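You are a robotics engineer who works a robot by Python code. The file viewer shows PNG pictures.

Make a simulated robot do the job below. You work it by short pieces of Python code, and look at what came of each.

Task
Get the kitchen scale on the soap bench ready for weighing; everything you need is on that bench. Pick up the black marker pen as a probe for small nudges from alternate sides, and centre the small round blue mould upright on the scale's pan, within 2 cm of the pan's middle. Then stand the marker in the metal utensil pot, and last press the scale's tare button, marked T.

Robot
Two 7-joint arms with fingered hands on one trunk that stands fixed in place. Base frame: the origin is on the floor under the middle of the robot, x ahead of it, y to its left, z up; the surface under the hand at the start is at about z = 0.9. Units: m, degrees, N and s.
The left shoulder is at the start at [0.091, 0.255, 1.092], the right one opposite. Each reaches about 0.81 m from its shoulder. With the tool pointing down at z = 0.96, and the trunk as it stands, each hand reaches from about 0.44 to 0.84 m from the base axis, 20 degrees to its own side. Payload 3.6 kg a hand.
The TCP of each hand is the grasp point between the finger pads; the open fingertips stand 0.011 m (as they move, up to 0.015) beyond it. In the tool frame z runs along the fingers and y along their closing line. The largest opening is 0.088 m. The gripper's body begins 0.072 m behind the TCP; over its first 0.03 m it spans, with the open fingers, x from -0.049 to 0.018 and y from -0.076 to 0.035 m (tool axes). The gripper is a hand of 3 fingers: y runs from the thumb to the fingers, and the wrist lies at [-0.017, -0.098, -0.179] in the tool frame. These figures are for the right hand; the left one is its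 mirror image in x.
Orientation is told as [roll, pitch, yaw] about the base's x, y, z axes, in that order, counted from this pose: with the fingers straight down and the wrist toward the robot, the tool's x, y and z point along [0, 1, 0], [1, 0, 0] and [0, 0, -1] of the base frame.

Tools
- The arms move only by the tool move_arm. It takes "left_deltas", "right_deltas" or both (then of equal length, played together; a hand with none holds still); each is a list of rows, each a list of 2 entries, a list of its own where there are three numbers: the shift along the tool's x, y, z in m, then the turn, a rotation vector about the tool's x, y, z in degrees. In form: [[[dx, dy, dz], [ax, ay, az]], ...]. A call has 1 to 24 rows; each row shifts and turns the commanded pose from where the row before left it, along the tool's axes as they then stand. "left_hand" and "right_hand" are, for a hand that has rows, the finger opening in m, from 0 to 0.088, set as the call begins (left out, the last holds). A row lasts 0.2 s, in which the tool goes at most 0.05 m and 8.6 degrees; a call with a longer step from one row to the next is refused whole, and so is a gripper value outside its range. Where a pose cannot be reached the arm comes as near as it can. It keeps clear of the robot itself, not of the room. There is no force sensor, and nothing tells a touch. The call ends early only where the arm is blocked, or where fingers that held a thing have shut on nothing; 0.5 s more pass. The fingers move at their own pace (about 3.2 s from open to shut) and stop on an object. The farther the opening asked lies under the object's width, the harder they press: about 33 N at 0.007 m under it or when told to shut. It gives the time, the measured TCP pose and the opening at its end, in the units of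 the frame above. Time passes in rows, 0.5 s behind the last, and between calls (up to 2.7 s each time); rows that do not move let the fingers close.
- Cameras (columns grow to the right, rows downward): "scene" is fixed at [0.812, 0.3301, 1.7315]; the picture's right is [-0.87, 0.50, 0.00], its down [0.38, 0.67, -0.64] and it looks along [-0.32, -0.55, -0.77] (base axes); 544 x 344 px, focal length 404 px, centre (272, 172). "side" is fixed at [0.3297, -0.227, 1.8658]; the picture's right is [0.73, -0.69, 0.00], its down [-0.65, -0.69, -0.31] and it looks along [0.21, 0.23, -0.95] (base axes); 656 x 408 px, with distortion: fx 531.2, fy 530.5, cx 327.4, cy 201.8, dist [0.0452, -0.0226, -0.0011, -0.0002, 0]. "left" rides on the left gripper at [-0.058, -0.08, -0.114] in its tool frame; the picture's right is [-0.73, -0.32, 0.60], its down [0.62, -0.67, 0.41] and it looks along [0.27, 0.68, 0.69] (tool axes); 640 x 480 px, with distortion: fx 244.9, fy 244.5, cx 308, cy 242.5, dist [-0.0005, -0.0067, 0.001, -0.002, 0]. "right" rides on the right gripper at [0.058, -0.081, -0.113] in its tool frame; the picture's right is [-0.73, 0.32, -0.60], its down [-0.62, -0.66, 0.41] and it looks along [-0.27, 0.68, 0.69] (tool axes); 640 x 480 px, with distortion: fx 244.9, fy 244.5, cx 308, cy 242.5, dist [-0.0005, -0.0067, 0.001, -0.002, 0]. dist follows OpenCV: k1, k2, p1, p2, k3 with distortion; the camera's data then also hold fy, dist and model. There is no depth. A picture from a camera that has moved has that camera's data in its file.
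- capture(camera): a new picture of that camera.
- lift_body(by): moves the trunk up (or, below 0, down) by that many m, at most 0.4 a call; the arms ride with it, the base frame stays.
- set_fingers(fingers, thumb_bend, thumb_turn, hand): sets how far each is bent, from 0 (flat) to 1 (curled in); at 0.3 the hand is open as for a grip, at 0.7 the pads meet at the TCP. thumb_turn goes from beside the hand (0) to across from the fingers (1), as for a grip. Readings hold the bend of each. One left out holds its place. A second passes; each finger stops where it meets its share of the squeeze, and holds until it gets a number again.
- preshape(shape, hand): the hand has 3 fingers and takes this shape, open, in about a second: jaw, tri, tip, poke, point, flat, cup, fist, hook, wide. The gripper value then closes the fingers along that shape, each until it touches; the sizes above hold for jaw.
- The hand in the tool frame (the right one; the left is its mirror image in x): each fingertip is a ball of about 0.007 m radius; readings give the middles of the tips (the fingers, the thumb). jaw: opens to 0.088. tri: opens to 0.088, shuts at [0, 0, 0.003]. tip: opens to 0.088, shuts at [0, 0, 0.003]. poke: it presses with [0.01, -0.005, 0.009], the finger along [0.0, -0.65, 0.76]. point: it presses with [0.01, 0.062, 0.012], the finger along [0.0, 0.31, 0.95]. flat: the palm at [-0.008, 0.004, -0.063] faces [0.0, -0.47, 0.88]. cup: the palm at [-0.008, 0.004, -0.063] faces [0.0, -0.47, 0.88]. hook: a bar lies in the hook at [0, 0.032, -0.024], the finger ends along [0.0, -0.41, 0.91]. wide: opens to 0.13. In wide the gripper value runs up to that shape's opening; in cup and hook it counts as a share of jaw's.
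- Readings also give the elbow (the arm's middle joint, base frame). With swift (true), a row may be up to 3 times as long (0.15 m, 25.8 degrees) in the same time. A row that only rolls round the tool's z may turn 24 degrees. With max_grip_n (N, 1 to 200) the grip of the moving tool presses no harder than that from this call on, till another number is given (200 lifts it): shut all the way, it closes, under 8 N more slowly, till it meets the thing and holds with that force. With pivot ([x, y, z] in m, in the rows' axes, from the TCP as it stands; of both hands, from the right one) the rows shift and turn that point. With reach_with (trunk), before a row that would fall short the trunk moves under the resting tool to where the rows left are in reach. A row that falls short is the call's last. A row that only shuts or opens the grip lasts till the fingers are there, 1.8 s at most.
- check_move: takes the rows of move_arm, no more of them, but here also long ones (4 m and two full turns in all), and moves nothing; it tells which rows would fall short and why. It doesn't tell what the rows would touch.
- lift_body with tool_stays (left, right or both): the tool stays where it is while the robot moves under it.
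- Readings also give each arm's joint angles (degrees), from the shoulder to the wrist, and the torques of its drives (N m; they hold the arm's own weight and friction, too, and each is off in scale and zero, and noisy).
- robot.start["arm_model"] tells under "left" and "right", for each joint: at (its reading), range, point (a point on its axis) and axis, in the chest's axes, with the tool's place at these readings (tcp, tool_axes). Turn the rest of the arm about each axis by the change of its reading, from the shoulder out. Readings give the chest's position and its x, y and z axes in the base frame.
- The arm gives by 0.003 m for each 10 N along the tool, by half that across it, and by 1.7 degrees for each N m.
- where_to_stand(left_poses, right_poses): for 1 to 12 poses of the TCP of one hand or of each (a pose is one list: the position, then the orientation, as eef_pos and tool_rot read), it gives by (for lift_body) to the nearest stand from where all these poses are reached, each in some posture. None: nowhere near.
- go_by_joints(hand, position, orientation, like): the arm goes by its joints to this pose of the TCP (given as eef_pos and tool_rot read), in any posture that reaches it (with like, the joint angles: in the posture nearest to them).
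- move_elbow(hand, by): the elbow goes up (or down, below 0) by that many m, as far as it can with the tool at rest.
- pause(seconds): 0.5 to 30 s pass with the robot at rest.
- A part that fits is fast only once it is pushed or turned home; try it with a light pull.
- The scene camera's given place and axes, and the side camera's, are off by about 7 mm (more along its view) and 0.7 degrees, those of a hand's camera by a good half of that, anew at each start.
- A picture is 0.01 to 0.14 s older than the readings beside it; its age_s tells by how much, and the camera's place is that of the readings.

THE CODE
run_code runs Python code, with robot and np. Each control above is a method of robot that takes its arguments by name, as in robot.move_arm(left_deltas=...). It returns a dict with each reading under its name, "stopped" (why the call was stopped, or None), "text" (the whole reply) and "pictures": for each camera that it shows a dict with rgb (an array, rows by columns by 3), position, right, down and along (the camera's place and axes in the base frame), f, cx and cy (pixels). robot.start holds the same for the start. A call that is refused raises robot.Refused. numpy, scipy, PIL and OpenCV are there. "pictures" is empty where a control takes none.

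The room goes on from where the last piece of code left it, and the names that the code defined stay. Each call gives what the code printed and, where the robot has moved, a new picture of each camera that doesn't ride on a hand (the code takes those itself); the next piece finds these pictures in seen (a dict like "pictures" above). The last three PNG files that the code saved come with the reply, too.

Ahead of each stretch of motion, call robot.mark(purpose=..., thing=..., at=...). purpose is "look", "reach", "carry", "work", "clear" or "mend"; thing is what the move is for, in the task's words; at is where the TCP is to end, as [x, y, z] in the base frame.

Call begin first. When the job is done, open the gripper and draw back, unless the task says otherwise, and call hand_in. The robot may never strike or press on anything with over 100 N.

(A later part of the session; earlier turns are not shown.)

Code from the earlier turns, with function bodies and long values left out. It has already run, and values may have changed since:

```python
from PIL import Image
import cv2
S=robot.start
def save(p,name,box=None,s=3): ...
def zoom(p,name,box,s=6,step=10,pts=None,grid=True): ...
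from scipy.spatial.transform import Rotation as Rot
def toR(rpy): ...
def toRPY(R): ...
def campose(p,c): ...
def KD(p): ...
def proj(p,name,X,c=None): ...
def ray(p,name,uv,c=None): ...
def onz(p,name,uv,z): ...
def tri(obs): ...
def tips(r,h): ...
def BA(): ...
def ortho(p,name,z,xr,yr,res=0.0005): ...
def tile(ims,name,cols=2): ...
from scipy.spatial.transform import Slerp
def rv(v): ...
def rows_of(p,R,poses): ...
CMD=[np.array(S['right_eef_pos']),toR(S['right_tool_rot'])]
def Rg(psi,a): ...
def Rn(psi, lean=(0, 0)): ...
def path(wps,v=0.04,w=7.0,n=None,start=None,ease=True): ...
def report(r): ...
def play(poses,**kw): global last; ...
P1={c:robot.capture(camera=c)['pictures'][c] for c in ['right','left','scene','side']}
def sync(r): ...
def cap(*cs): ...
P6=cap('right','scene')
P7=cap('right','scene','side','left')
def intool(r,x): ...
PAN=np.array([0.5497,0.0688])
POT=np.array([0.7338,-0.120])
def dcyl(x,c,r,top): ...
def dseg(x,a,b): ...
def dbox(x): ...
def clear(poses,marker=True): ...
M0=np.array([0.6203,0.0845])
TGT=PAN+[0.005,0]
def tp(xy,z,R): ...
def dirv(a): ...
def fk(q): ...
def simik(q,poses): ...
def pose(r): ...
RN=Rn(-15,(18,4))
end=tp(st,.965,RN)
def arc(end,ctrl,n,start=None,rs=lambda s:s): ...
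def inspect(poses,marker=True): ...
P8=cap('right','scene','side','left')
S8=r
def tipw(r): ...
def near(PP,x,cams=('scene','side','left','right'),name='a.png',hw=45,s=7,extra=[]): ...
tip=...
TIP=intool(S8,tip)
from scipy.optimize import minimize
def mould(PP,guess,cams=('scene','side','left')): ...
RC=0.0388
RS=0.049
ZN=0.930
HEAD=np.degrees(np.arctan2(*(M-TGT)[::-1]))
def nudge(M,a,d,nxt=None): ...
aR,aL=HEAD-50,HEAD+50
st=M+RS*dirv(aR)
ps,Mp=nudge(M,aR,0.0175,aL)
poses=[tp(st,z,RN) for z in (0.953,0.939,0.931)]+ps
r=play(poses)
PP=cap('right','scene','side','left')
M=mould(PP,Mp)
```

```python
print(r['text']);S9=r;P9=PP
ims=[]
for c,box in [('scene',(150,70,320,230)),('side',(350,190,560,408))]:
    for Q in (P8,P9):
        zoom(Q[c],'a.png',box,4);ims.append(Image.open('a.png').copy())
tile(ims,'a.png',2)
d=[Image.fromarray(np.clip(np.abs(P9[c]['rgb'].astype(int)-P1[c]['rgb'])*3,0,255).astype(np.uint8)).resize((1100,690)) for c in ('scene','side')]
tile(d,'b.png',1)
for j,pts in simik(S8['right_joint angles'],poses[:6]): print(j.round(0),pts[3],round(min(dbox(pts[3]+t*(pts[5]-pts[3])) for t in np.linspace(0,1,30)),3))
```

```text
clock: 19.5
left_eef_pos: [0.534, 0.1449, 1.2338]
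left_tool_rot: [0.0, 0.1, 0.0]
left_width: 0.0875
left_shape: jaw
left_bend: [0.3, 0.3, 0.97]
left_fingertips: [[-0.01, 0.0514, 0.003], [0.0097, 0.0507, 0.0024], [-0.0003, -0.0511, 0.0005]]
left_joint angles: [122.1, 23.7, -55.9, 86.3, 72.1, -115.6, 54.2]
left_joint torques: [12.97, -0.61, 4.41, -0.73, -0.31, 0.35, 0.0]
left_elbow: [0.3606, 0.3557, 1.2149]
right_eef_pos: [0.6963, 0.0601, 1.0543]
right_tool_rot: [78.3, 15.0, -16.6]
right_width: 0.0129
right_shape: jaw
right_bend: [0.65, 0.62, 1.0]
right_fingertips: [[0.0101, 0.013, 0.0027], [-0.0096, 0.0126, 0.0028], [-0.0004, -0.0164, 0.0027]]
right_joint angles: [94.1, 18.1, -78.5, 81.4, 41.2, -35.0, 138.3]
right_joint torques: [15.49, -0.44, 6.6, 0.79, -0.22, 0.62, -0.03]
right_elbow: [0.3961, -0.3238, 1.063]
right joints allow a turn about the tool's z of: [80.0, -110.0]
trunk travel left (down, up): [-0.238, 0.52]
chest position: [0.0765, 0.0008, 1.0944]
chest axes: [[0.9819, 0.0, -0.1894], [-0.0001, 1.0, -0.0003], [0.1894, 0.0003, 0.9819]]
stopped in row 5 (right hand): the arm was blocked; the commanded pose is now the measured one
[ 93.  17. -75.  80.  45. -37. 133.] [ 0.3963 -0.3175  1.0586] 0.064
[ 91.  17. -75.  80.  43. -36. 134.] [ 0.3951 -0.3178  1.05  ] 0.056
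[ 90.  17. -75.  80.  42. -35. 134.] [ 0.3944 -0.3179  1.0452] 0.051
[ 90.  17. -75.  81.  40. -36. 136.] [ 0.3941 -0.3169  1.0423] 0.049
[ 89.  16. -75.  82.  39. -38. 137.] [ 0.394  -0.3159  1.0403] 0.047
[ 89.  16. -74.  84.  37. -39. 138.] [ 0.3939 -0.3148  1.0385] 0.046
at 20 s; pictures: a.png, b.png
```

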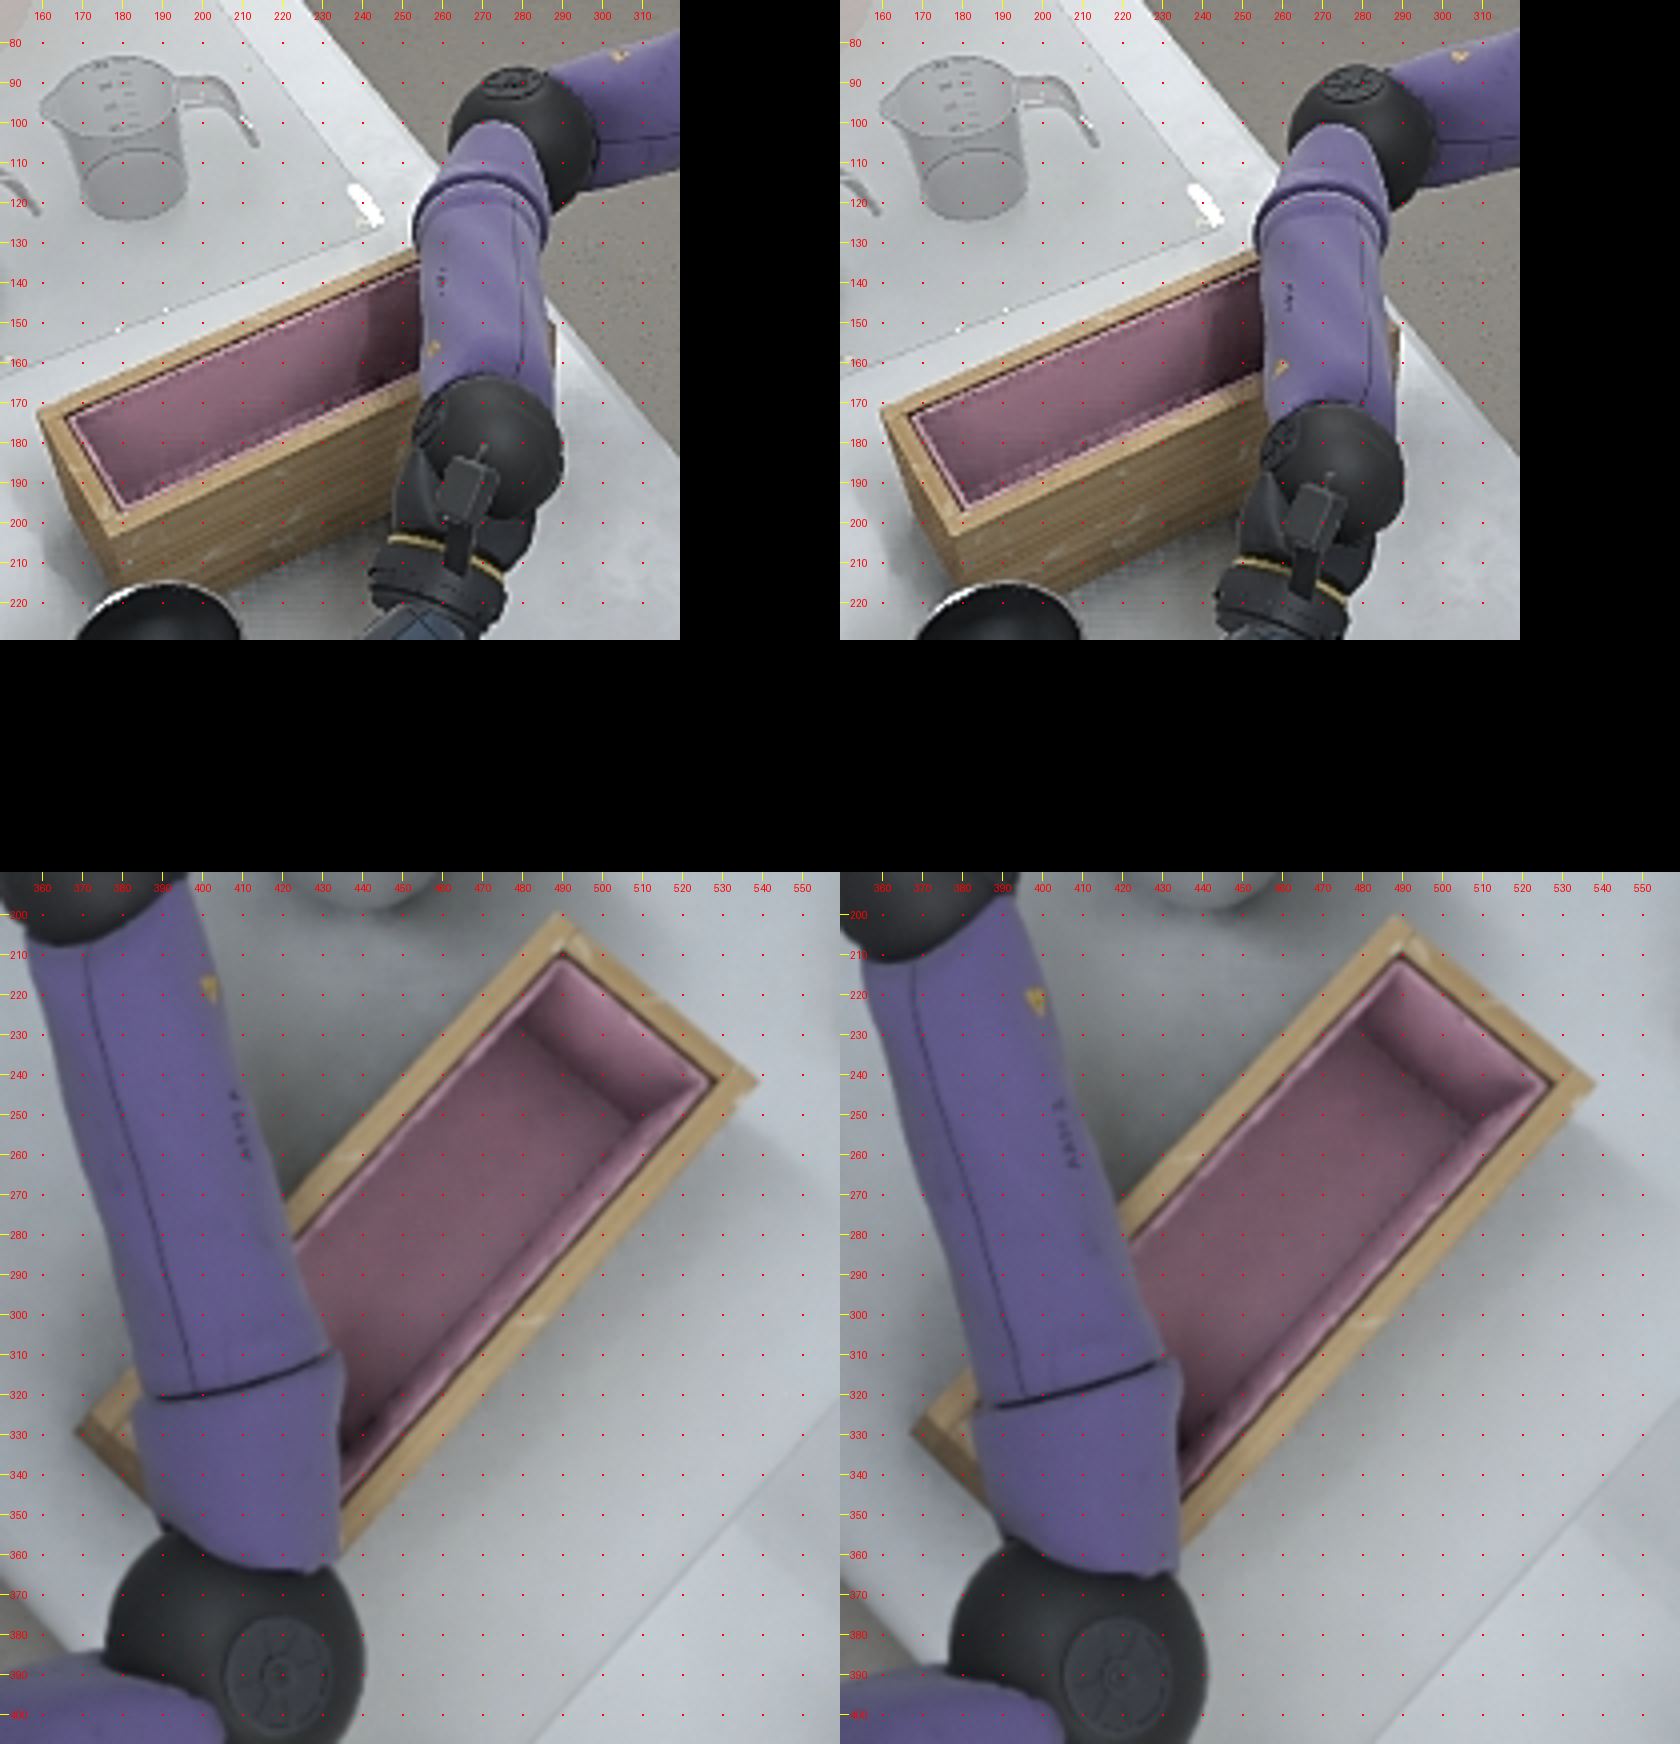

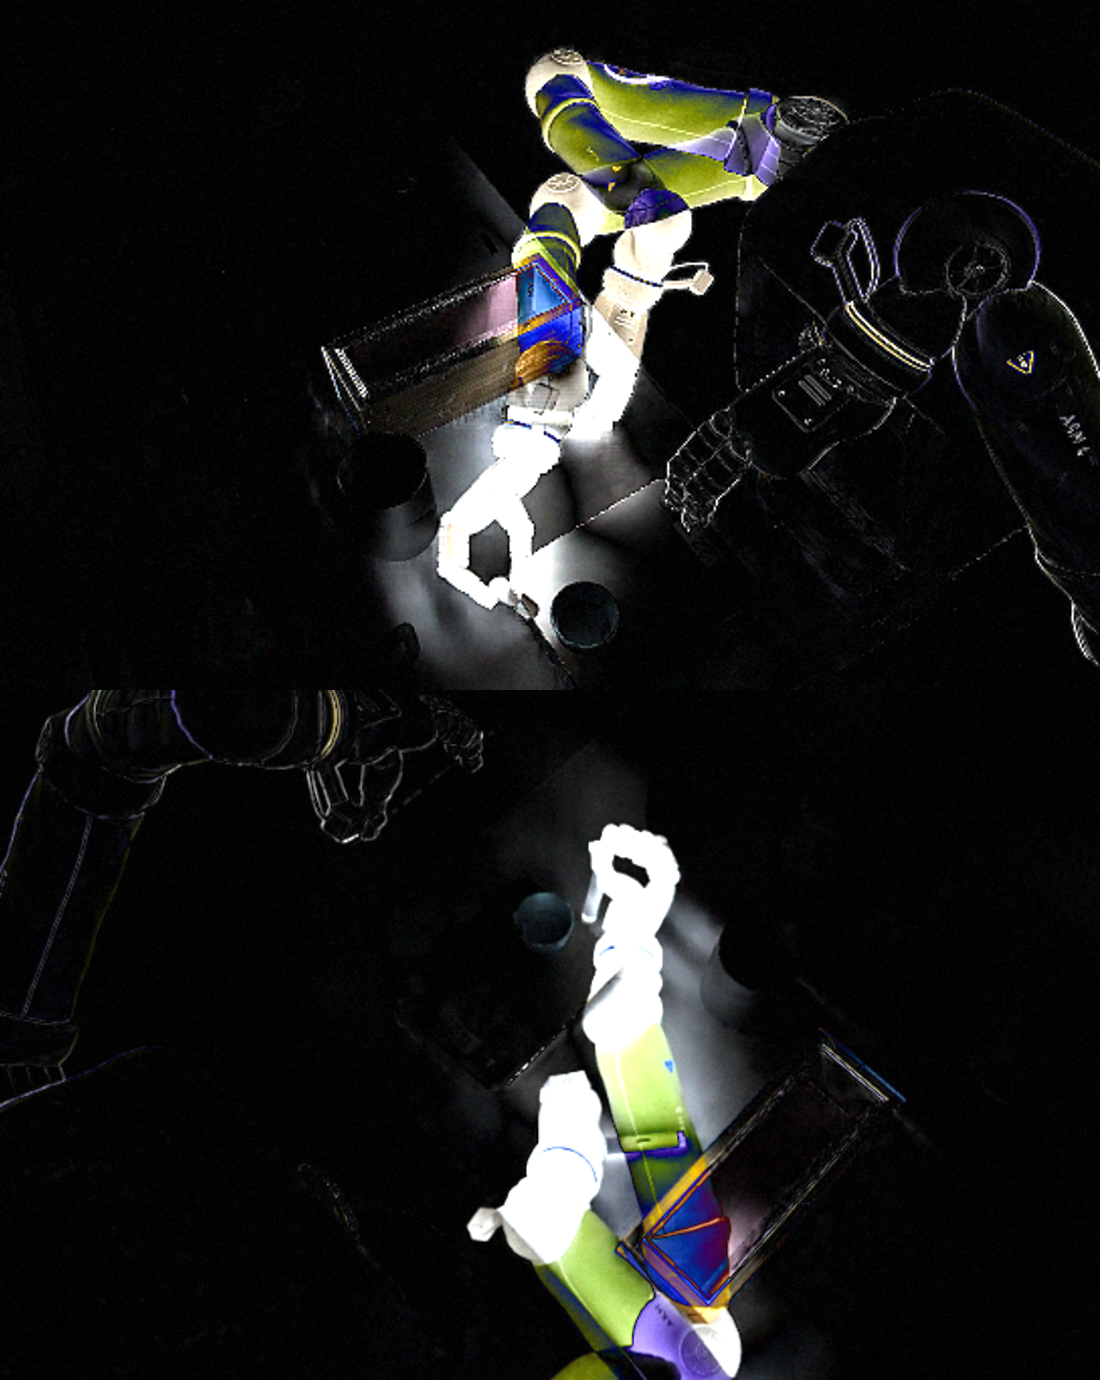

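```python
CMD[:]=pose(S9)
CP0=np.array(S['chest position'])
def ik_elbow(q,p,Q,ez):
    q=np.array(q,float)
    for it in range(200):
        x,R,pts,axs=fk(q)
        e=np.r_[p-x,Rot.from_matrix(Q@R.T).as_rotvec(),ez-pts[3][2]]
        Je=np.r_[np.cross(axs[:3],pts[3]-pts[:3])[:,2],np.zeros(4)]
        J=np.r_[np.cross(axs,x-pts).T,axs.T,[Je]]
        dq=np.degrees(np.linalg.solve(J.T@J+1e-5*np.eye(7),J.T@e));q=q+dq*min(.5,4/max(abs(dq).max(),1e-9))
    return q,fk(q)[2],np.abs(e).max()
def fore(pts): return round(min(dbox(pts[3]+t*(pts[5]-pts[3])) for t in np.linspace(0,1,30)),3)
q9=S9['right_joint angles']
for dz,ez in [(0,1.11),(0,1.15),(0.12,1.13),(0.2,1.16)]:
    CP=CP0+[0,0,dz];print('dz',dz,'ez',ez)
    for nm,ps_ in [('R',tp(M+.05*dirv(aR),.93,RN)),('L',tp(M+.05*dirv(aL),.93,RN)),('Rend',tp(TGT+.04*dirv(aR),.93,RN))]+[('pot %d %s'%(ps,l),(np.r_[POT,1.048],Rn(ps,l))) for ps,l in [(-15,(8,8)),(-35,(10,6)),(-50,(11,3))]]:
        q,pts,e=ik_elbow(q9,*ps_,ez);print('  ',nm,q.round(0),pts[3].round(3),pts[5].round(3),fore(pts),round(e,4))
CP=CP0
```

```text
dz 0 ez 1.11
   R [105.  18. -97.  80.  39. -25. 156.] [ 0.397 -0.322  1.11 ] [ 0.56  -0.084  1.086] 0.098 0.0
   L [104.   7. -97.  74.  35. -30. 163.] [ 0.404 -0.263  1.11 ] [ 0.543 -0.01   1.086] 0.104 0.0
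   Rend [105.  26. -96. 101.  28. -37. 169.] [ 0.384 -0.364  1.11 ] [ 0.486 -0.094  1.086] 0.095 0.0
   pot -15 (8, 8) [ 106.   38. -100.   78.   85.   -7.   97.] [ 0.354 -0.424  1.11 ] [ 0.595 -0.266  1.081] 0.079 0.0
   pot -35 (10, 6) [105.  37. -99.  91.  19. -36. 166.] [ 0.356 -0.42   1.11 ] [ 0.553 -0.21   1.082] 0.081 0.0
   pot -50 (11, 3) [105.  32. -98.  93.  16. -58. 174.] [ 0.37  -0.396  1.11 ] [ 0.536 -0.16   1.081] 0.086 0.0
dz 0 ez 1.15
   R [ 113.   16. -111.   80.   32.  -20.  176.] [ 0.394 -0.312  1.15 ] [ 0.56  -0.084  1.086] 0.119 0.0
   L [ 113.    5. -110.   74.   31.  -25.  180.] [ 0.399 -0.253  1.15 ] [ 0.543 -0.01   1.086] 0.136 0.0
   Rend [ 113.   24. -107.  101.   23.  -34.  183.] [ 0.382 -0.356  1.15 ] [ 0.486 -0.094  1.086] 0.113 0.0
   pot -15 (8, 8) [ 116.   35. -118.   78.  -87.   -2.  280.] [ 0.355 -0.413  1.15 ] [ 0.595 -0.266  1.081] 0.079 0.0
   pot -35 (10, 6) [ 115.   35. -114.   91.   15.  -33.  182.] [ 0.357 -0.411  1.15 ] [ 0.553 -0.21   1.082] 0.081 0.0
   pot -50 (11, 3) [ 114.   30. -112.   93.   18.  -55.  185.] [ 0.37  -0.387  1.15 ] [ 0.536 -0.16   1.081] 0.094 0.0
dz 0.12 ez 1.13
   R [ 85.  16. -89.  74.  20. -22. 157.] [ 0.388 -0.313  1.13 ] [ 0.56  -0.084  1.086] 0.109 0.0
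   L [ 85.   5. -91.  68.  15. -27. 164.] [ 0.393 -0.254  1.13 ] [ 0.543 -0.01   1.086] 0.121 0.0
   Rend [ 85.  25. -92.  96.   8. -34. 171.] [ 0.375 -0.357  1.13 ] [ 0.486 -0.094  1.086] 0.105 0.0
   pot -15 (8, 8) [ 82.  35. -83.  72.  92.  -5.  72.] [ 0.349 -0.412  1.13 ] [ 0.595 -0.266  1.081] 0.079 0.0
   pot -35 (10, 6) [ 83.  35. -86.  85.  -1. -33. 169.] [ 0.35 -0.41  1.13] [ 0.553 -0.21   1.082] 0.081 0.0
   pot -50 (11, 3) [ 84.  30. -89.  88.  -4. -55. 176.] [ 0.363 -0.387  1.13 ] [ 0.536 -0.16   1.081] 0.091 0.0
dz 0.2 ez 1.16
   R [ 75.  12. -87.  64.   5. -15. 164.] [ 0.373 -0.292  1.16 ] [ 0.56  -0.084  1.086] 0.126 0.0
   L [ 75.   1. -89.  58.  -1. -19. 170.] [ 0.374 -0.233  1.16 ] [ 0.543 -0.01   1.086] 0.149 0.0
   Rend [ 75.  22. -92.  88.  -7. -29. 178.] [ 0.361 -0.344  1.16 ] [ 0.486 -0.094  1.086] 0.118 0.0
   pot -15 (8, 8) [ 72.  30. -77.  61. 160.  -7.  -6.] [ 0.343 -0.385  1.16 ] [ 0.595 -0.266  1.081] 0.079 0.0
   pot -35 (10, 6) [ 72.  31. -83.  76. -18. -27. 178.] [ 0.34 -0.39  1.16] [ 0.553 -0.21   1.082] 0.081 0.0
   pot -50 (11, 3) [ 73.  27. -87.  79. -16. -50. 182.] [ 0.351 -0.368  1.16 ] [ 0.536 -0.16   1.081] 0.097 0.0
at 20 s; pictures: none, as the robot has not moved
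```

```python
def allnudges(M):
    out=[];m=M.copy()
    for i in range(6):
        a,b=(aR,aL) if i%2==0 else (aL,aR)
        ps,m=nudge(m,a,0.0175,b if i<5 else None);out+=ps
    return out
RN0=RN
for dz,ez in [(0,1.115),(0,1.13),(0.12,1.14)]:
  CP=CP0+[0,0,dz]
  q0,_,_=ik_elbow(q9,*CMD,ez)
  for ps,lean in [(-15,(18,4)),(-5,(16,6)),(0,(15,8))]:
    RN=Rn(ps,lean)
    seq=path([tp(M+RS*dirv(aR),ZN,RN)],n=4)+allnudges(M)
    o=simik(q0,seq);J=np.array([j for j,_ in o])
    print(dz,ez,ps,lean,'j7max',J[:,6].max().round(0),'j6',J[:,5].max().round(0),'j2',J[:,1].min().round(0),'fore',min(fore(p) for _,p in o),'elb',min(p[3][2] for _,p in o).round(3),{k:v[0] for k,v in clear(seq[::3]).items()})
  for ps,l in [(-25,(5,12)),(-35,(6,12)),(-45,(8,12)),(-30,(0,15))]:
        q,pts,e=ik_elbow(q9,np.r_[POT,1.048],Rn(ps,l),ez-.01);print('   pot',ps,l,q.round(0),pts[3].round(3),pts[5].round(3),fore(pts),{k:v[0] for k,v in clear([(np.r_[POT,1.048],Rn(ps,l))],False).items()})
CP=CP0;RN=RN0
```

```text
0 1.115 -15 (18, 4) j7max 167.0 j6 -26.0 j2 6.0 fore 0.087 elb 1.09 {'pot': 0.06, 'jug': 0.036, 'box': 0.117, 'left': 0.082, 'lye': 0.161, 'spray': 0.202, 'pan': 0.01}
0 1.115 -5 (16, 6) j7max 157.0 j6 -7.0 j2 7.0 fore 0.083 elb 1.087 {'pot': 0.051, 'jug': 0.035, 'box': 0.099, 'left': 0.092, 'lye': 0.161, 'spray': 0.202, 'pan': 0.01}
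0 1.115 0 (15, 8) j7max 152.0 j6 9.0 j2 2.0 fore 0.089 elb 1.096 {'pot': 0.047, 'jug': 0.036, 'box': 0.095, 'left': 0.092, 'lye': 0.162, 'spray': 0.202, 'pan': 0.01}
   pot -25 (5, 12) [104.  39. -98.  86.  25. -21. 151.] [ 0.352 -0.427  1.105] [ 0.57  -0.239  1.08 ] 0.078 {'pot': 0.005, 'jug': 0.144, 'box': 0.026, 'left': 0.289, 'lye': 0.133, 'spray': 0.076, 'pan': 0.1}
   pot -35 (6, 12) [104.  37. -98.  91.  15. -36. 162.] [ 0.357 -0.421  1.105] [ 0.552 -0.209  1.079] 0.078 {'pot': 0.005, 'jug': 0.141, 'box': 0.028, 'left': 0.267, 'lye': 0.139, 'spray': 0.081, 'pan': 0.101}
   pot -45 (8, 12) [104.  34. -97.  93.  13. -52. 165.] [ 0.366 -0.405  1.105] [ 0.539 -0.175  1.08 ] 0.083 {'pot': 0.005, 'jug': 0.139, 'box': 0.033, 'left': 0.244, 'lye': 0.142, 'spray': 0.088, 'pan': 0.103}
   pot -30 (0, 15) [ 104.   38. -100.   89.    6.  -28.  165.] [ 0.354 -0.425  1.105] [ 0.559 -0.225  1.069] 0.067 {'pot': 0.006, 'jug': 0.142, 'box': 0.024, 'left': 0.278, 'lye': 0.137, 'spray': 0.079, 'pan': 0.101}
0 1.13 -15 (18, 4) j7max 172.0 j6 -24.0 j2 6.0 fore 0.097 elb 1.107 {'pot': 0.06, 'jug': 0.036, 'box': 0.117, 'left': 0.082, 'lye': 0.161, 'spray': 0.202, 'pan': 0.01}
0 1.13 -5 (16, 6) j7max 163.0 j6 -5.0 j2 6.0 fore 0.093 elb 1.102 {'pot': 0.051, 'jug': 0.035, 'box': 0.099, 'left': 0.092, 'lye': 0.161, 'spray': 0.202, 'pan': 0.01}
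0 1.13 0 (15, 8) j7max 159.0 j6 7.0 j2 3.0 fore 0.099 elb 1.113 {'pot': 0.047, 'jug': 0.036, 'box': 0.095, 'left': 0.092, 'lye': 0.162, 'spray': 0.202, 'pan': 0.01}
   pot -25 (5, 12) [ 108.   38. -104.   86.   19.  -20.  160.] [ 0.352 -0.425  1.12 ] [ 0.57  -0.239  1.08 ] 0.078 {'pot': 0.005, 'jug': 0.144, 'box': 0.026, 'left': 0.289, 'lye': 0.133, 'spray': 0.076, 'pan': 0.1}
   pot -35 (6, 12) [ 108.   37. -103.   91.   14.  -36.  167.] [ 0.357 -0.418  1.12 ] [ 0.552 -0.209  1.079] 0.078 {'pot': 0.005, 'jug': 0.141, 'box': 0.028, 'left': 0.267, 'lye': 0.139, 'spray': 0.081, 'pan': 0.101}
   pot -45 (8, 12) [ 108.   34. -102.   93.   14.  -51.  169.] [ 0.366 -0.403  1.12 ] [ 0.539 -0.175  1.08 ] 0.085 {'pot': 0.005, 'jug': 0.139, 'box': 0.033, 'left': 0.244, 'lye': 0.142, 'spray': 0.088, 'pan': 0.103}
   pot -30 (0, 15) [ 108.   38. -106.   89.    3.  -28.  172.] [ 0.354 -0.423  1.12 ] [ 0.559 -0.225  1.069] 0.067 {'pot': 0.006, 'jug': 0.142, 'box': 0.024, 'left': 0.278, 'lye': 0.137, 'spray': 0.079, 'pan': 0.101}
0.12 1.14 -15 (18, 4) j7max 164.0 j6 -22.0 j2 5.0 fore 0.096 elb 1.1 {'pot': 0.06, 'jug': 0.036, 'box': 0.117, 'left': 0.082, 'lye': 0.161, 'spray': 0.202, 'pan': 0.01}
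0.12 1.14 -5 (16, 6) j7max 158.0 j6 -5.0 j2 5.0 fore 0.098 elb 1.111 {'pot': 0.051, 'jug': 0.035, 'box': 0.099, 'left': 0.092, 'lye': 0.161, 'spray': 0.202, 'pan': 0.01}
0.12 1.14 0 (15, 8) j7max 159.0 j6 4.0 j2 3.0 fore 0.109 elb 1.128 {'pot': 0.047, 'jug': 0.036, 'box': 0.095, 'left': 0.092, 'lye': 0.162, 'spray': 0.202, 'pan': 0.01}
   pot -25 (5, 12) [ 82.  36. -85.  80.   1. -17. 159.] [ 0.347 -0.416  1.13 ] [ 0.57  -0.239  1.08 ] 0.078 {'pot': 0.005, 'jug': 0.144, 'box': 0.026, 'left': 0.289, 'lye': 0.133, 'spray': 0.076, 'pan': 0.1}
   pot -35 (6, 12) [ 83.  35. -87.  85.  -6. -33. 167.] [ 0.35 -0.41  1.13] [ 0.552 -0.209  1.079] 0.078 {'pot': 0.005, 'jug': 0.141, 'box': 0.028, 'left': 0.267, 'lye': 0.139, 'spray': 0.081, 'pan': 0.101}
   pot -45 (8, 12) [ 83.  32. -89.  88.  -6. -49. 168.] [ 0.358 -0.396  1.13 ] [ 0.539 -0.175  1.08 ] 0.087 {'pot': 0.005, 'jug': 0.139, 'box': 0.033, 'left': 0.244, 'lye': 0.142, 'spray': 0.088, 'pan': 0.103}
   pot -30 (0, 15) [ 83.  36. -89.  82. -18. -26. 173.] [ 0.348 -0.413  1.13 ] [ 0.559 -0.225  1.069] 0.067 {'pot': 0.006, 'jug': 0.142, 'box': 0.024, 'left': 0.278, 'lye': 0.137, 'spray': 0.079, 'pan': 0.101}
at 20 s; pictures: none, as the robot has not moved
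```

```python
robot.mark(purpose='mend',thing='small round blue mould',at=CMD[0].tolist())
last=r=robot.move_elbow(hand='right',by=0.065);CMD[:]=pose(r);report(r);S10=r
RN=Rn(-11,(16,5))
PP=cap('right','scene','side','left');P10=PP
near(PP,tipw(r))
seq=path([tp(M+RS*dirv(aR),ZN,RN)],n=4)+allnudges(M)
o=simik(r['right_joint angles'],seq);J=np.array([j for j,_ in o]);print(J.min(0),J.max(0),min(fore(p) for _,p in o))
```

```text
stopped None t 20.8
right_eef_pos [0.6963, 0.0597, 1.0544]
right_tool_rot [78.3, 15.0, -16.6]
right_width 0.0123
right_fingertips [[0.0101, 0.013, 0.0027], [-0.0096, 0.0126, 0.0028], [-0.0004, -0.0164, 0.0027]]
right_joint angles [108.4, 18.3, -100.1, 81.4, 37.6, -25.5, 161.1]
right_joint torques [15.61, -0.5, 6.5, -0.99, -0.2, 0.34, -0.03]
right_elbow [0.3928, -0.3244, 1.1302]
left_eef_pos [0.5341, 0.1448, 1.2333]
cmd [0.6963 0.0597 1.0544] [ 78.3  15.  -16.6]
scene [261.  303.6]
side [352.7 133.2]
left [424.5 242.1]
right [402.3 367.5]
[ 102.2737    6.8456 -102.1809   72.7471   25.2651  -38.4647  158.4046] [108.2361  24.301  -93.7704  97.2861  38.9829 -18.2795 168.1653] 0.092
at 21 s; pictures: scene, side, a.png
```

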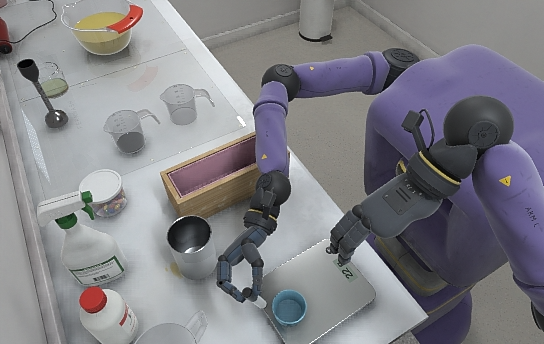

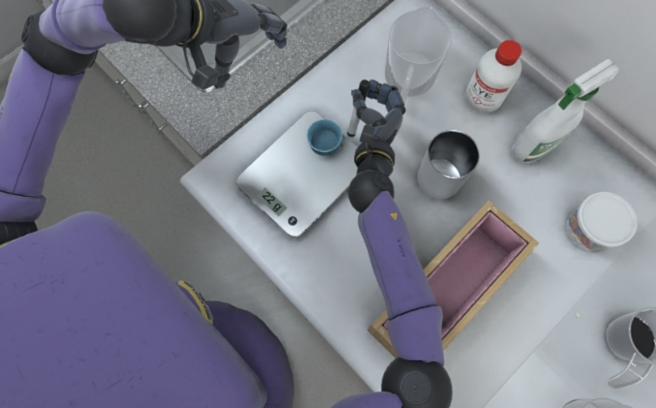

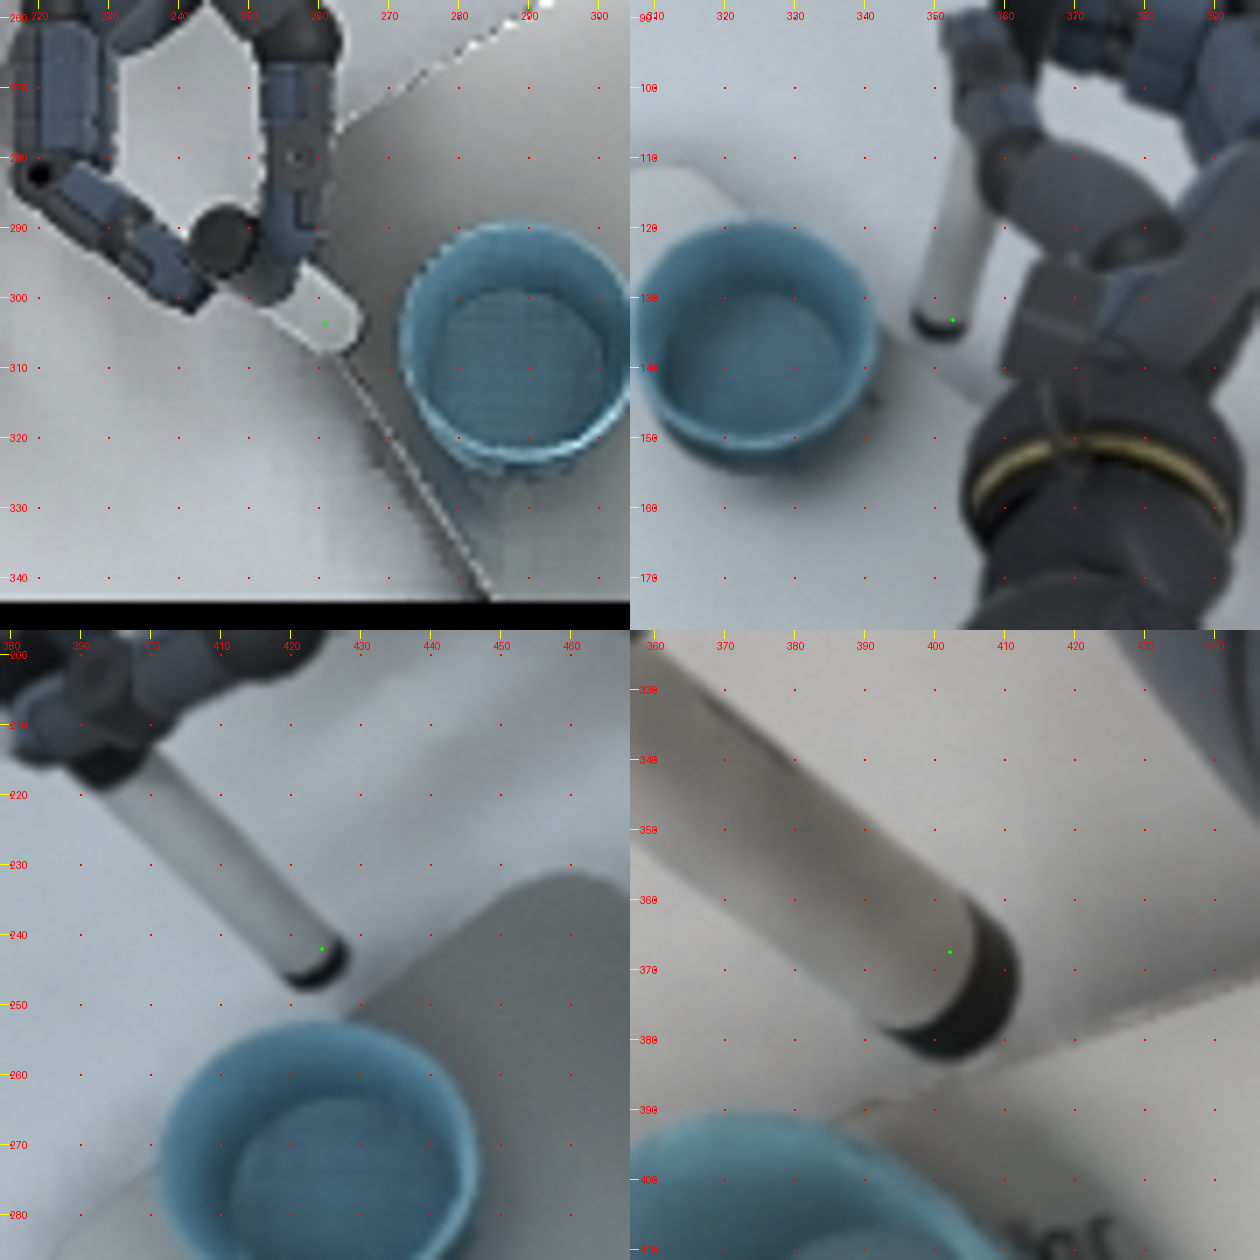

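```python
ims=[]
for Q in (P6,P7,P8,P9,P10):
    g=dict(rgb=(255*(Q['right']['rgb']/255.)**0.55).astype(np.uint8))
    zoom(g,'a.png',(250,235,330,335),6);ims.append(Image.open('a.png').copy())
tile(ims,'a.png',3)
tip=tri([(P10['scene'],'scene',(262,304)),(P10['side'],'side',(351.1,133)),(P10['left'],'left',(423.5,243.8)),(P10['right'],'right',(402.8,373.3))])
print(tip,intool(S10,tip),TIP)
```

```text
[0.6622 0.0533 0.9439] [-0.1156 -0.0012  0.0077] [-0.1146  0.001   0.0059]
at 21 s; pictures: a.png
```

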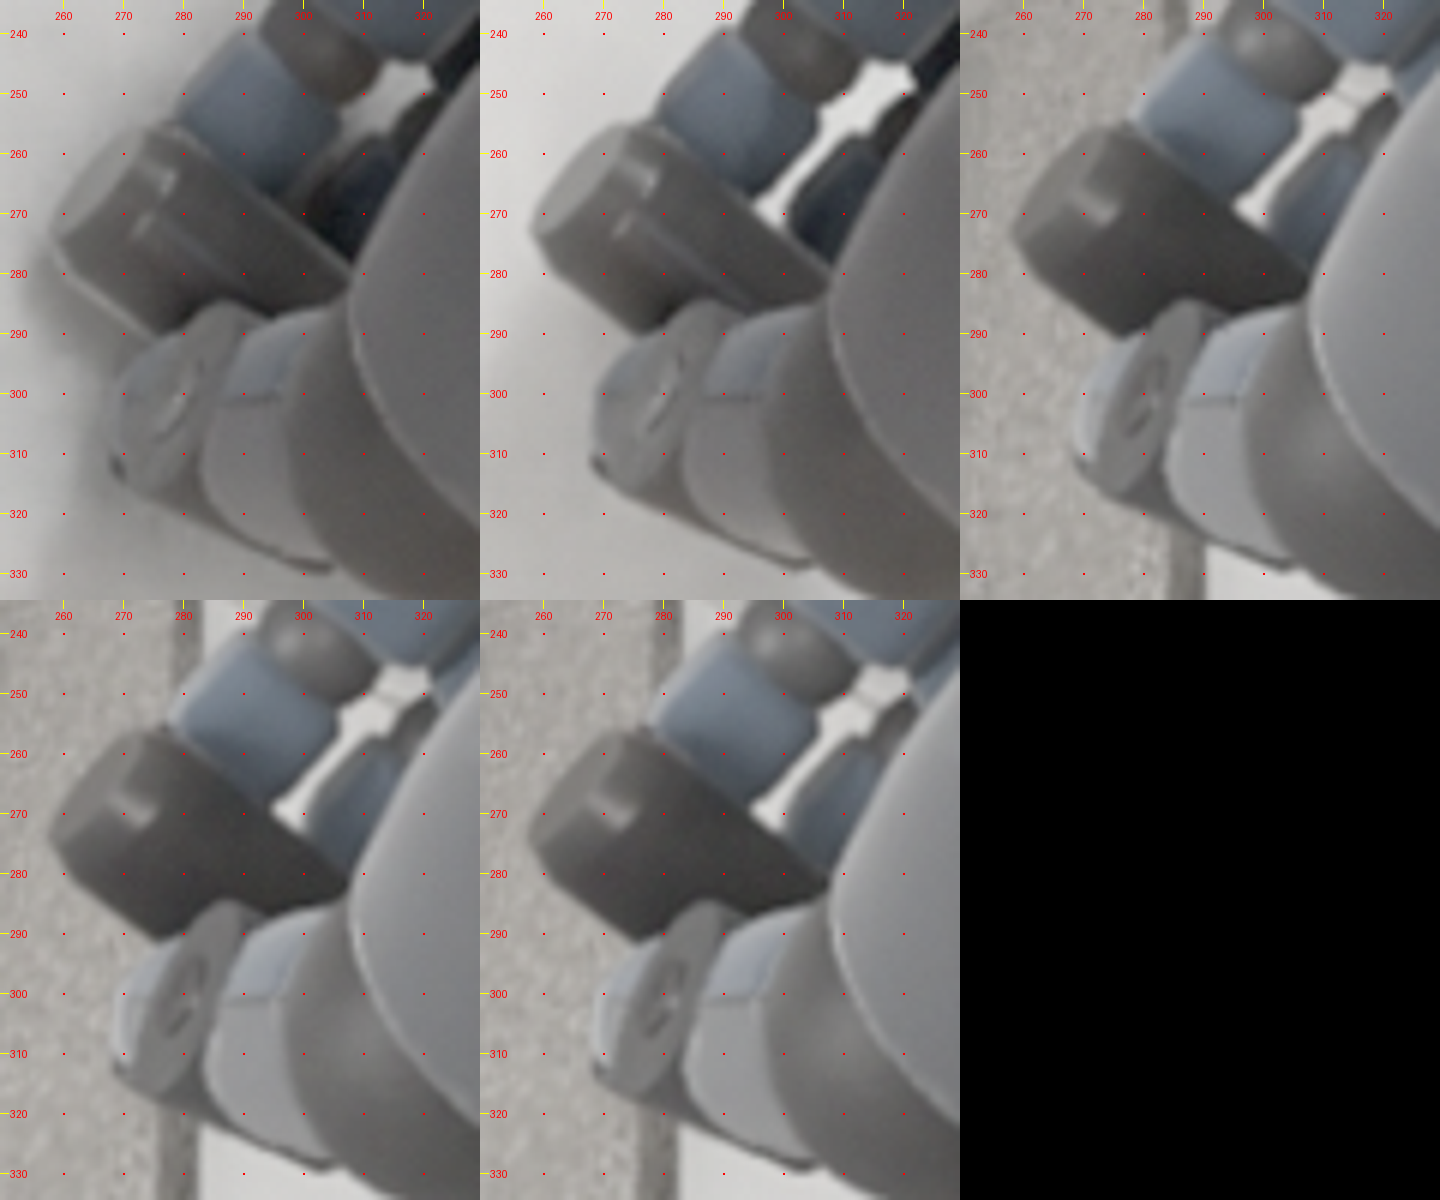

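```python
TIP=np.array([-0.1152,-0.0005,0.007])
ps,Mp=nudge(M,aR,0.0175,aL)
poses=path([tp(M+RS*dirv(aR),ZN+.0005,RN)],n=2)+ps
robot.mark(purpose='work',thing='small round blue mould',at=poses[-1][0].tolist())
r=play(poses)
if r['stopped']: CMD[:]=pose(r)
PP=cap('right','scene','side','left')
M=mould(PP,Mp);print('pred',Mp,'is',M,np.linalg.norm(M-PAN),tipw(r))
near(PP,tipw(r),hw=60,s=5)
```

```text
stopped None t 23.9
right_eef_pos [0.6596, 0.1484, 1.04]
right_tool_rot [78.7, 14.5, -11.8]
right_width 0.0123
right_fingertips [[0.0101, 0.013, 0.0027], [-0.0096, 0.0126, 0.0028], [-0.0004, -0.0164, 0.0027]]
right_joint angles [96.1, 7.7, -84.8, 77.8, 33.9, -33.4, 149.1]
right_joint torques [16.16, -0.09, 6.45, 1.16, -0.28, 0.39, 0.06]
right_elbow [0.4038, -0.2672, 1.0691]
left_eef_pos [0.5357, 0.1444, 1.233]
cmd [0.6607 0.1475 1.0405] [ 78.8589  14.7033 -12.0521]
scene [0.6059 0.0957] 0.57
side [0.5999 0.1068] 0.31
left [0.607  0.0955] 0.93
pred [0.6065 0.0949] is [0.607  0.0955] 0.06319464176280705 [0.6279 0.139  0.9294]
scene [299.9 336. ]
side [307.6 118.7]
left [397.3 292. ]
right [401.2 370.3]
at 24 s; pictures: scene, side, a.png
```

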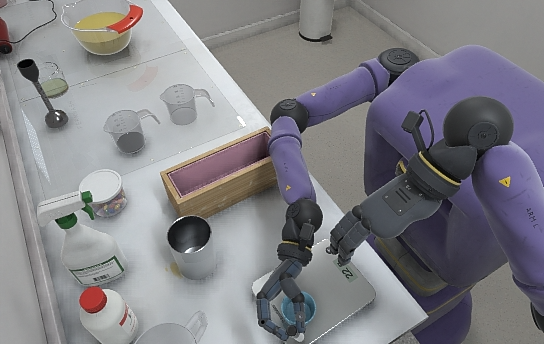

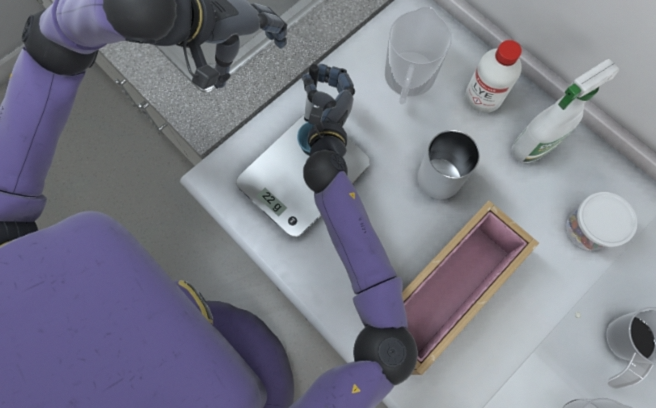

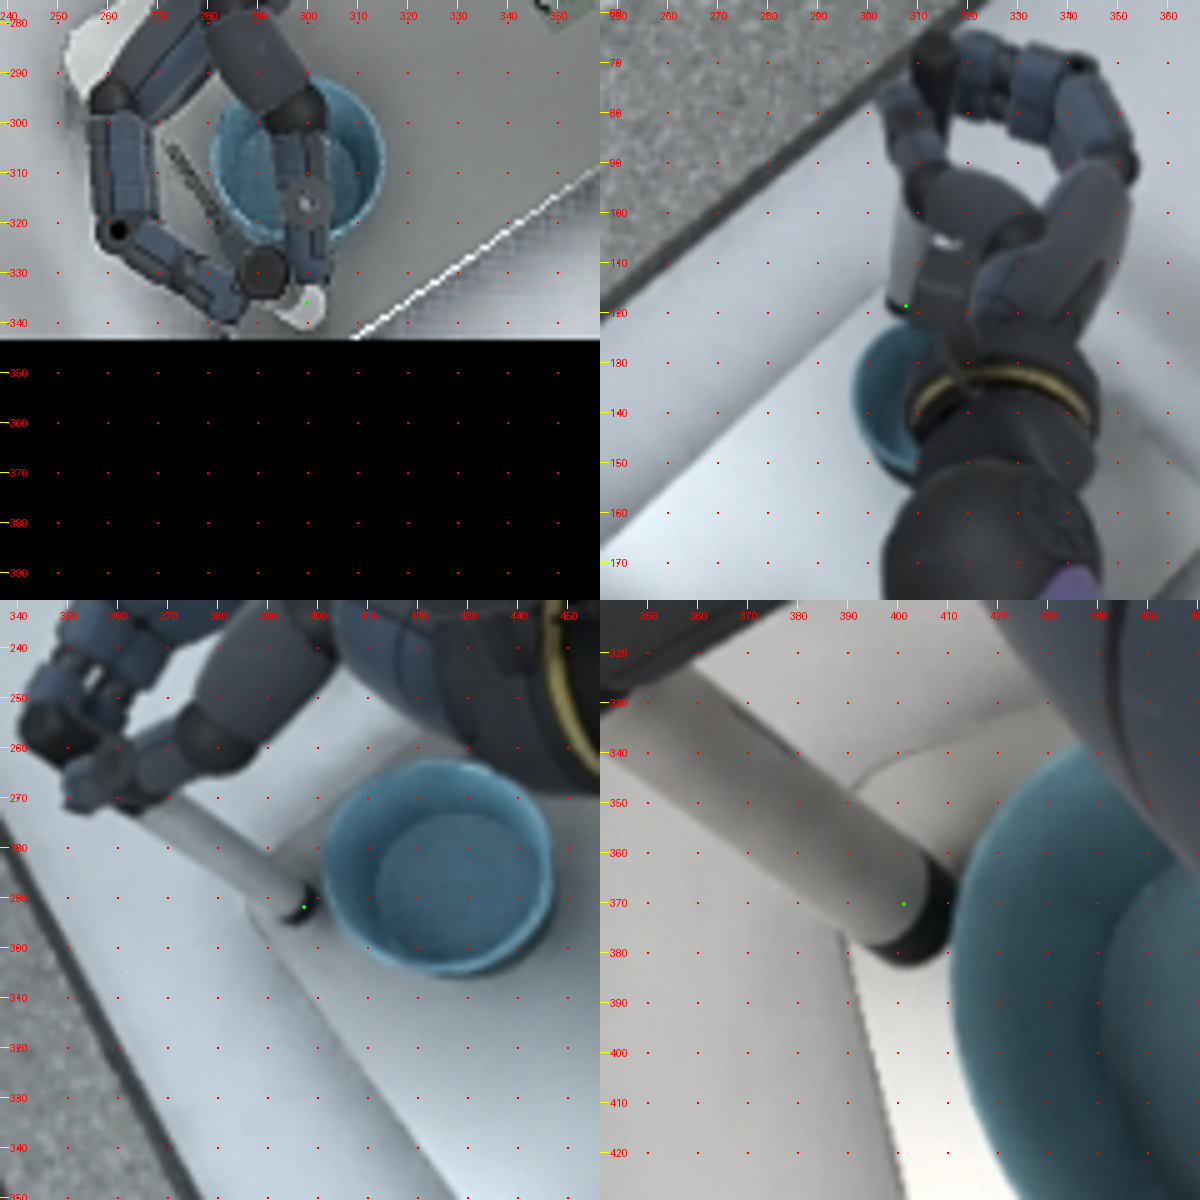

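```python
S11=r;P11=PP;sync(r)
def seqfrom(M,first,n,R,Rstart=None):
    global RN
    keep=RN;RN=R;out=[];m=M.copy()
    for i in range(n):
        a,b=(aR,aL) if (i+first)%2==0 else (aL,aR)
        ps,m=nudge(m,a,0.0175,b if i<n-1 else None);out+=ps
    RN=keep
    if Rstart is not None:
        sl=Slerp([0,1],Rot.from_matrix([Rstart,R]))
        for i in range(6):
            t=out[i][0]+R@TIP;out[i]=tp(t[:2],t[2],sl((i+1)/7).as_matrix())
    return out
for ps in (-8,-3,3,10):
  for lean in [(20,12),(24,15),(24,20),(28,20)]:
    seq=seqfrom(M,1,5,Rn(ps,lean),RN)
    o=simik(r['right_joint angles'],seq[::2]);J=np.array([j for j,_ in o])
    print(ps,lean,J[3:,4:].min(0).round(0),J[3:,4:].max(0).round(0),'fore',min(fore(p) for _,p in o[2:]),'elb',min(p[3][2] for _,p in o[2:]).round(3),'wr',o[-1][1][5][2].round(3),{k:v[0] for k,v in clear(seq[::4]).items() if k in('pot','jug','left')})
```

```text
-8 (20, 12) [ 46. -38. 122.] [ 69. -26. 146.] fore 0.094 elb 1.095 wr 1.104 {'pot': 0.077, 'jug': 0.043, 'left': 0.065}
-8 (24, 15) [ 57. -38. 111.] [ 79. -32. 140.] fore 0.104 elb 1.106 wr 1.116 {'pot': 0.078, 'jug': 0.04, 'left': 0.056}
-8 (24, 20) [ 62. -40. 106.] [ 81. -36. 135.] fore 0.113 elb 1.114 wr 1.126 {'pot': 0.087, 'jug': 0.045, 'left': 0.042}
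-8 (28, 20) [ 69. -41. 101.] [ 86. -39. 131.] fore 0.11 elb 1.11 wr 1.129 {'pot': 0.084, 'jug': 0.04, 'left': 0.046}
-3 (20, 12) [ 54. -30. 103.] [ 87. -21. 141.] fore 0.099 elb 1.102 wr 1.101 {'pot': 0.068, 'jug': 0.043, 'left': 0.073}
-3 (24, 15) [ 67. -31.  96.] [ 92. -29. 133.] fore 0.1 elb 1.101 wr 1.112 {'pot': 0.069, 'jug': 0.04, 'left': 0.064}
-3 (24, 20) [ 72. -36.  93.] [ 92. -34. 126.] fore 0.106 elb 1.107 wr 1.123 {'pot': 0.08, 'jug': 0.045, 'left': 0.05}
-3 (28, 20) [ 79. -41.  89.] [ 95. -37. 121.] fore 0.103 elb 1.103 wr 1.126 {'pot': 0.076, 'jug': 0.037, 'left': 0.054}
3 (20, 12) [ 70. -27.  79.] [105. -16. 130.] fore 0.087 elb 1.087 wr 1.097 {'pot': 0.057, 'jug': 0.044, 'left': 0.082}
3 (24, 15) [ 84. -35.  78.] [105. -25. 116.] fore 0.087 elb 1.087 wr 1.107 {'pot': 0.058, 'jug': 0.037, 'left': 0.075}
3 (24, 20) [ 86. -39.  77.] [103. -31. 110.] fore 0.095 elb 1.095 wr 1.119 {'pot': 0.07, 'jug': 0.039, 'left': 0.06}
3 (28, 20) [ 91. -44.  74.] [105. -35. 106.] fore 0.094 elb 1.094 wr 1.12 {'pot': 0.065, 'jug': 0.032, 'left': 0.063}
10 (20, 12) [100. -36.  60.] [116. -19.  93.] fore 0.067 elb 1.066 wr 1.091 {'pot': 0.04, 'jug': 0.038, 'left': 0.089}
10 (24, 15) [102. -42.  60.] [115. -28.  91.] fore 0.073 elb 1.072 wr 1.1 {'pot': 0.042, 'jug': 0.032, 'left': 0.087}
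10 (24, 20) [101. -47.  60.] [113. -33.  90.] fore 0.084 elb 1.084 wr 1.113 {'pot': 0.055, 'jug': 0.035, 'left': 0.071}
10 (28, 20) [103. -52.  57.] [115. -37.  89.] fore 0.084 elb 1.083 wr 1.113 {'pot': 0.05, 'jug': 0.028, 'left': 0.076}
at 24 s; pictures: none, as the robot has not moved
```

```python
Rold=RN;RN=Rn(-7,(25,17))
poses,Mp=nudge(M,aL,0.018,aR)
sl=Slerp([0,1],Rot.from_matrix([Rold,RN]))
for i in range(5):
    t=poses[i][0]+RN@TIP;poses[i]=tp(t[:2],t[2],sl((i+1)/6).as_matrix())
robot.mark(purpose='work',thing='small round blue mould',at=poses[-1][0].tolist())
r=play(poses)
if r['stopped']: CMD[:]=pose(r)
PP=cap('right','scene','side','left')
M=mould(PP,Mp);print('pred',Mp,'is',M,np.linalg.norm(M-PAN),tipw(r))
near(PP,tipw(r),hw=60,s=5)
```

```text
stopped None t 27.2
right_eef_pos [0.6844, 0.0828, 1.0308]
right_tool_rot [66.0, 22.3, -11.3]
right_width 0.0128
right_fingertips [[0.0101, 0.013, 0.0027], [-0.0096, 0.0126, 0.0028], [-0.0002, -0.0163, 0.0019]]
right_joint angles [104.8, 13.4, -90.9, 70.8, 79.4, -34.4, 111.9]
right_joint torques [16.78, 0.4, 6.04, 0.01, -0.17, 0.67, 0.05]
right_elbow [0.3981, -0.3002, 1.1191]
left_eef_pos [0.5358, 0.144, 1.2329]
cmd [0.6865 0.0817 1.0298] [ 65.9939  22.2567 -11.1771]
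scene [0.6008 0.0851] 0.96
side [0.5999 0.0832] 0.96
left [0.6011 0.0849] 0.94
pred [0.5988 0.0794] is [0.6006 0.0844] 0.05325014827778115 [0.6358 0.0513 0.931 ]
scene [273.3 299.4]
side [341.8 145.6]
left [438.5 257.5]
right [400.7 373.9]
at 27 s; pictures: scene, side, a.png
```

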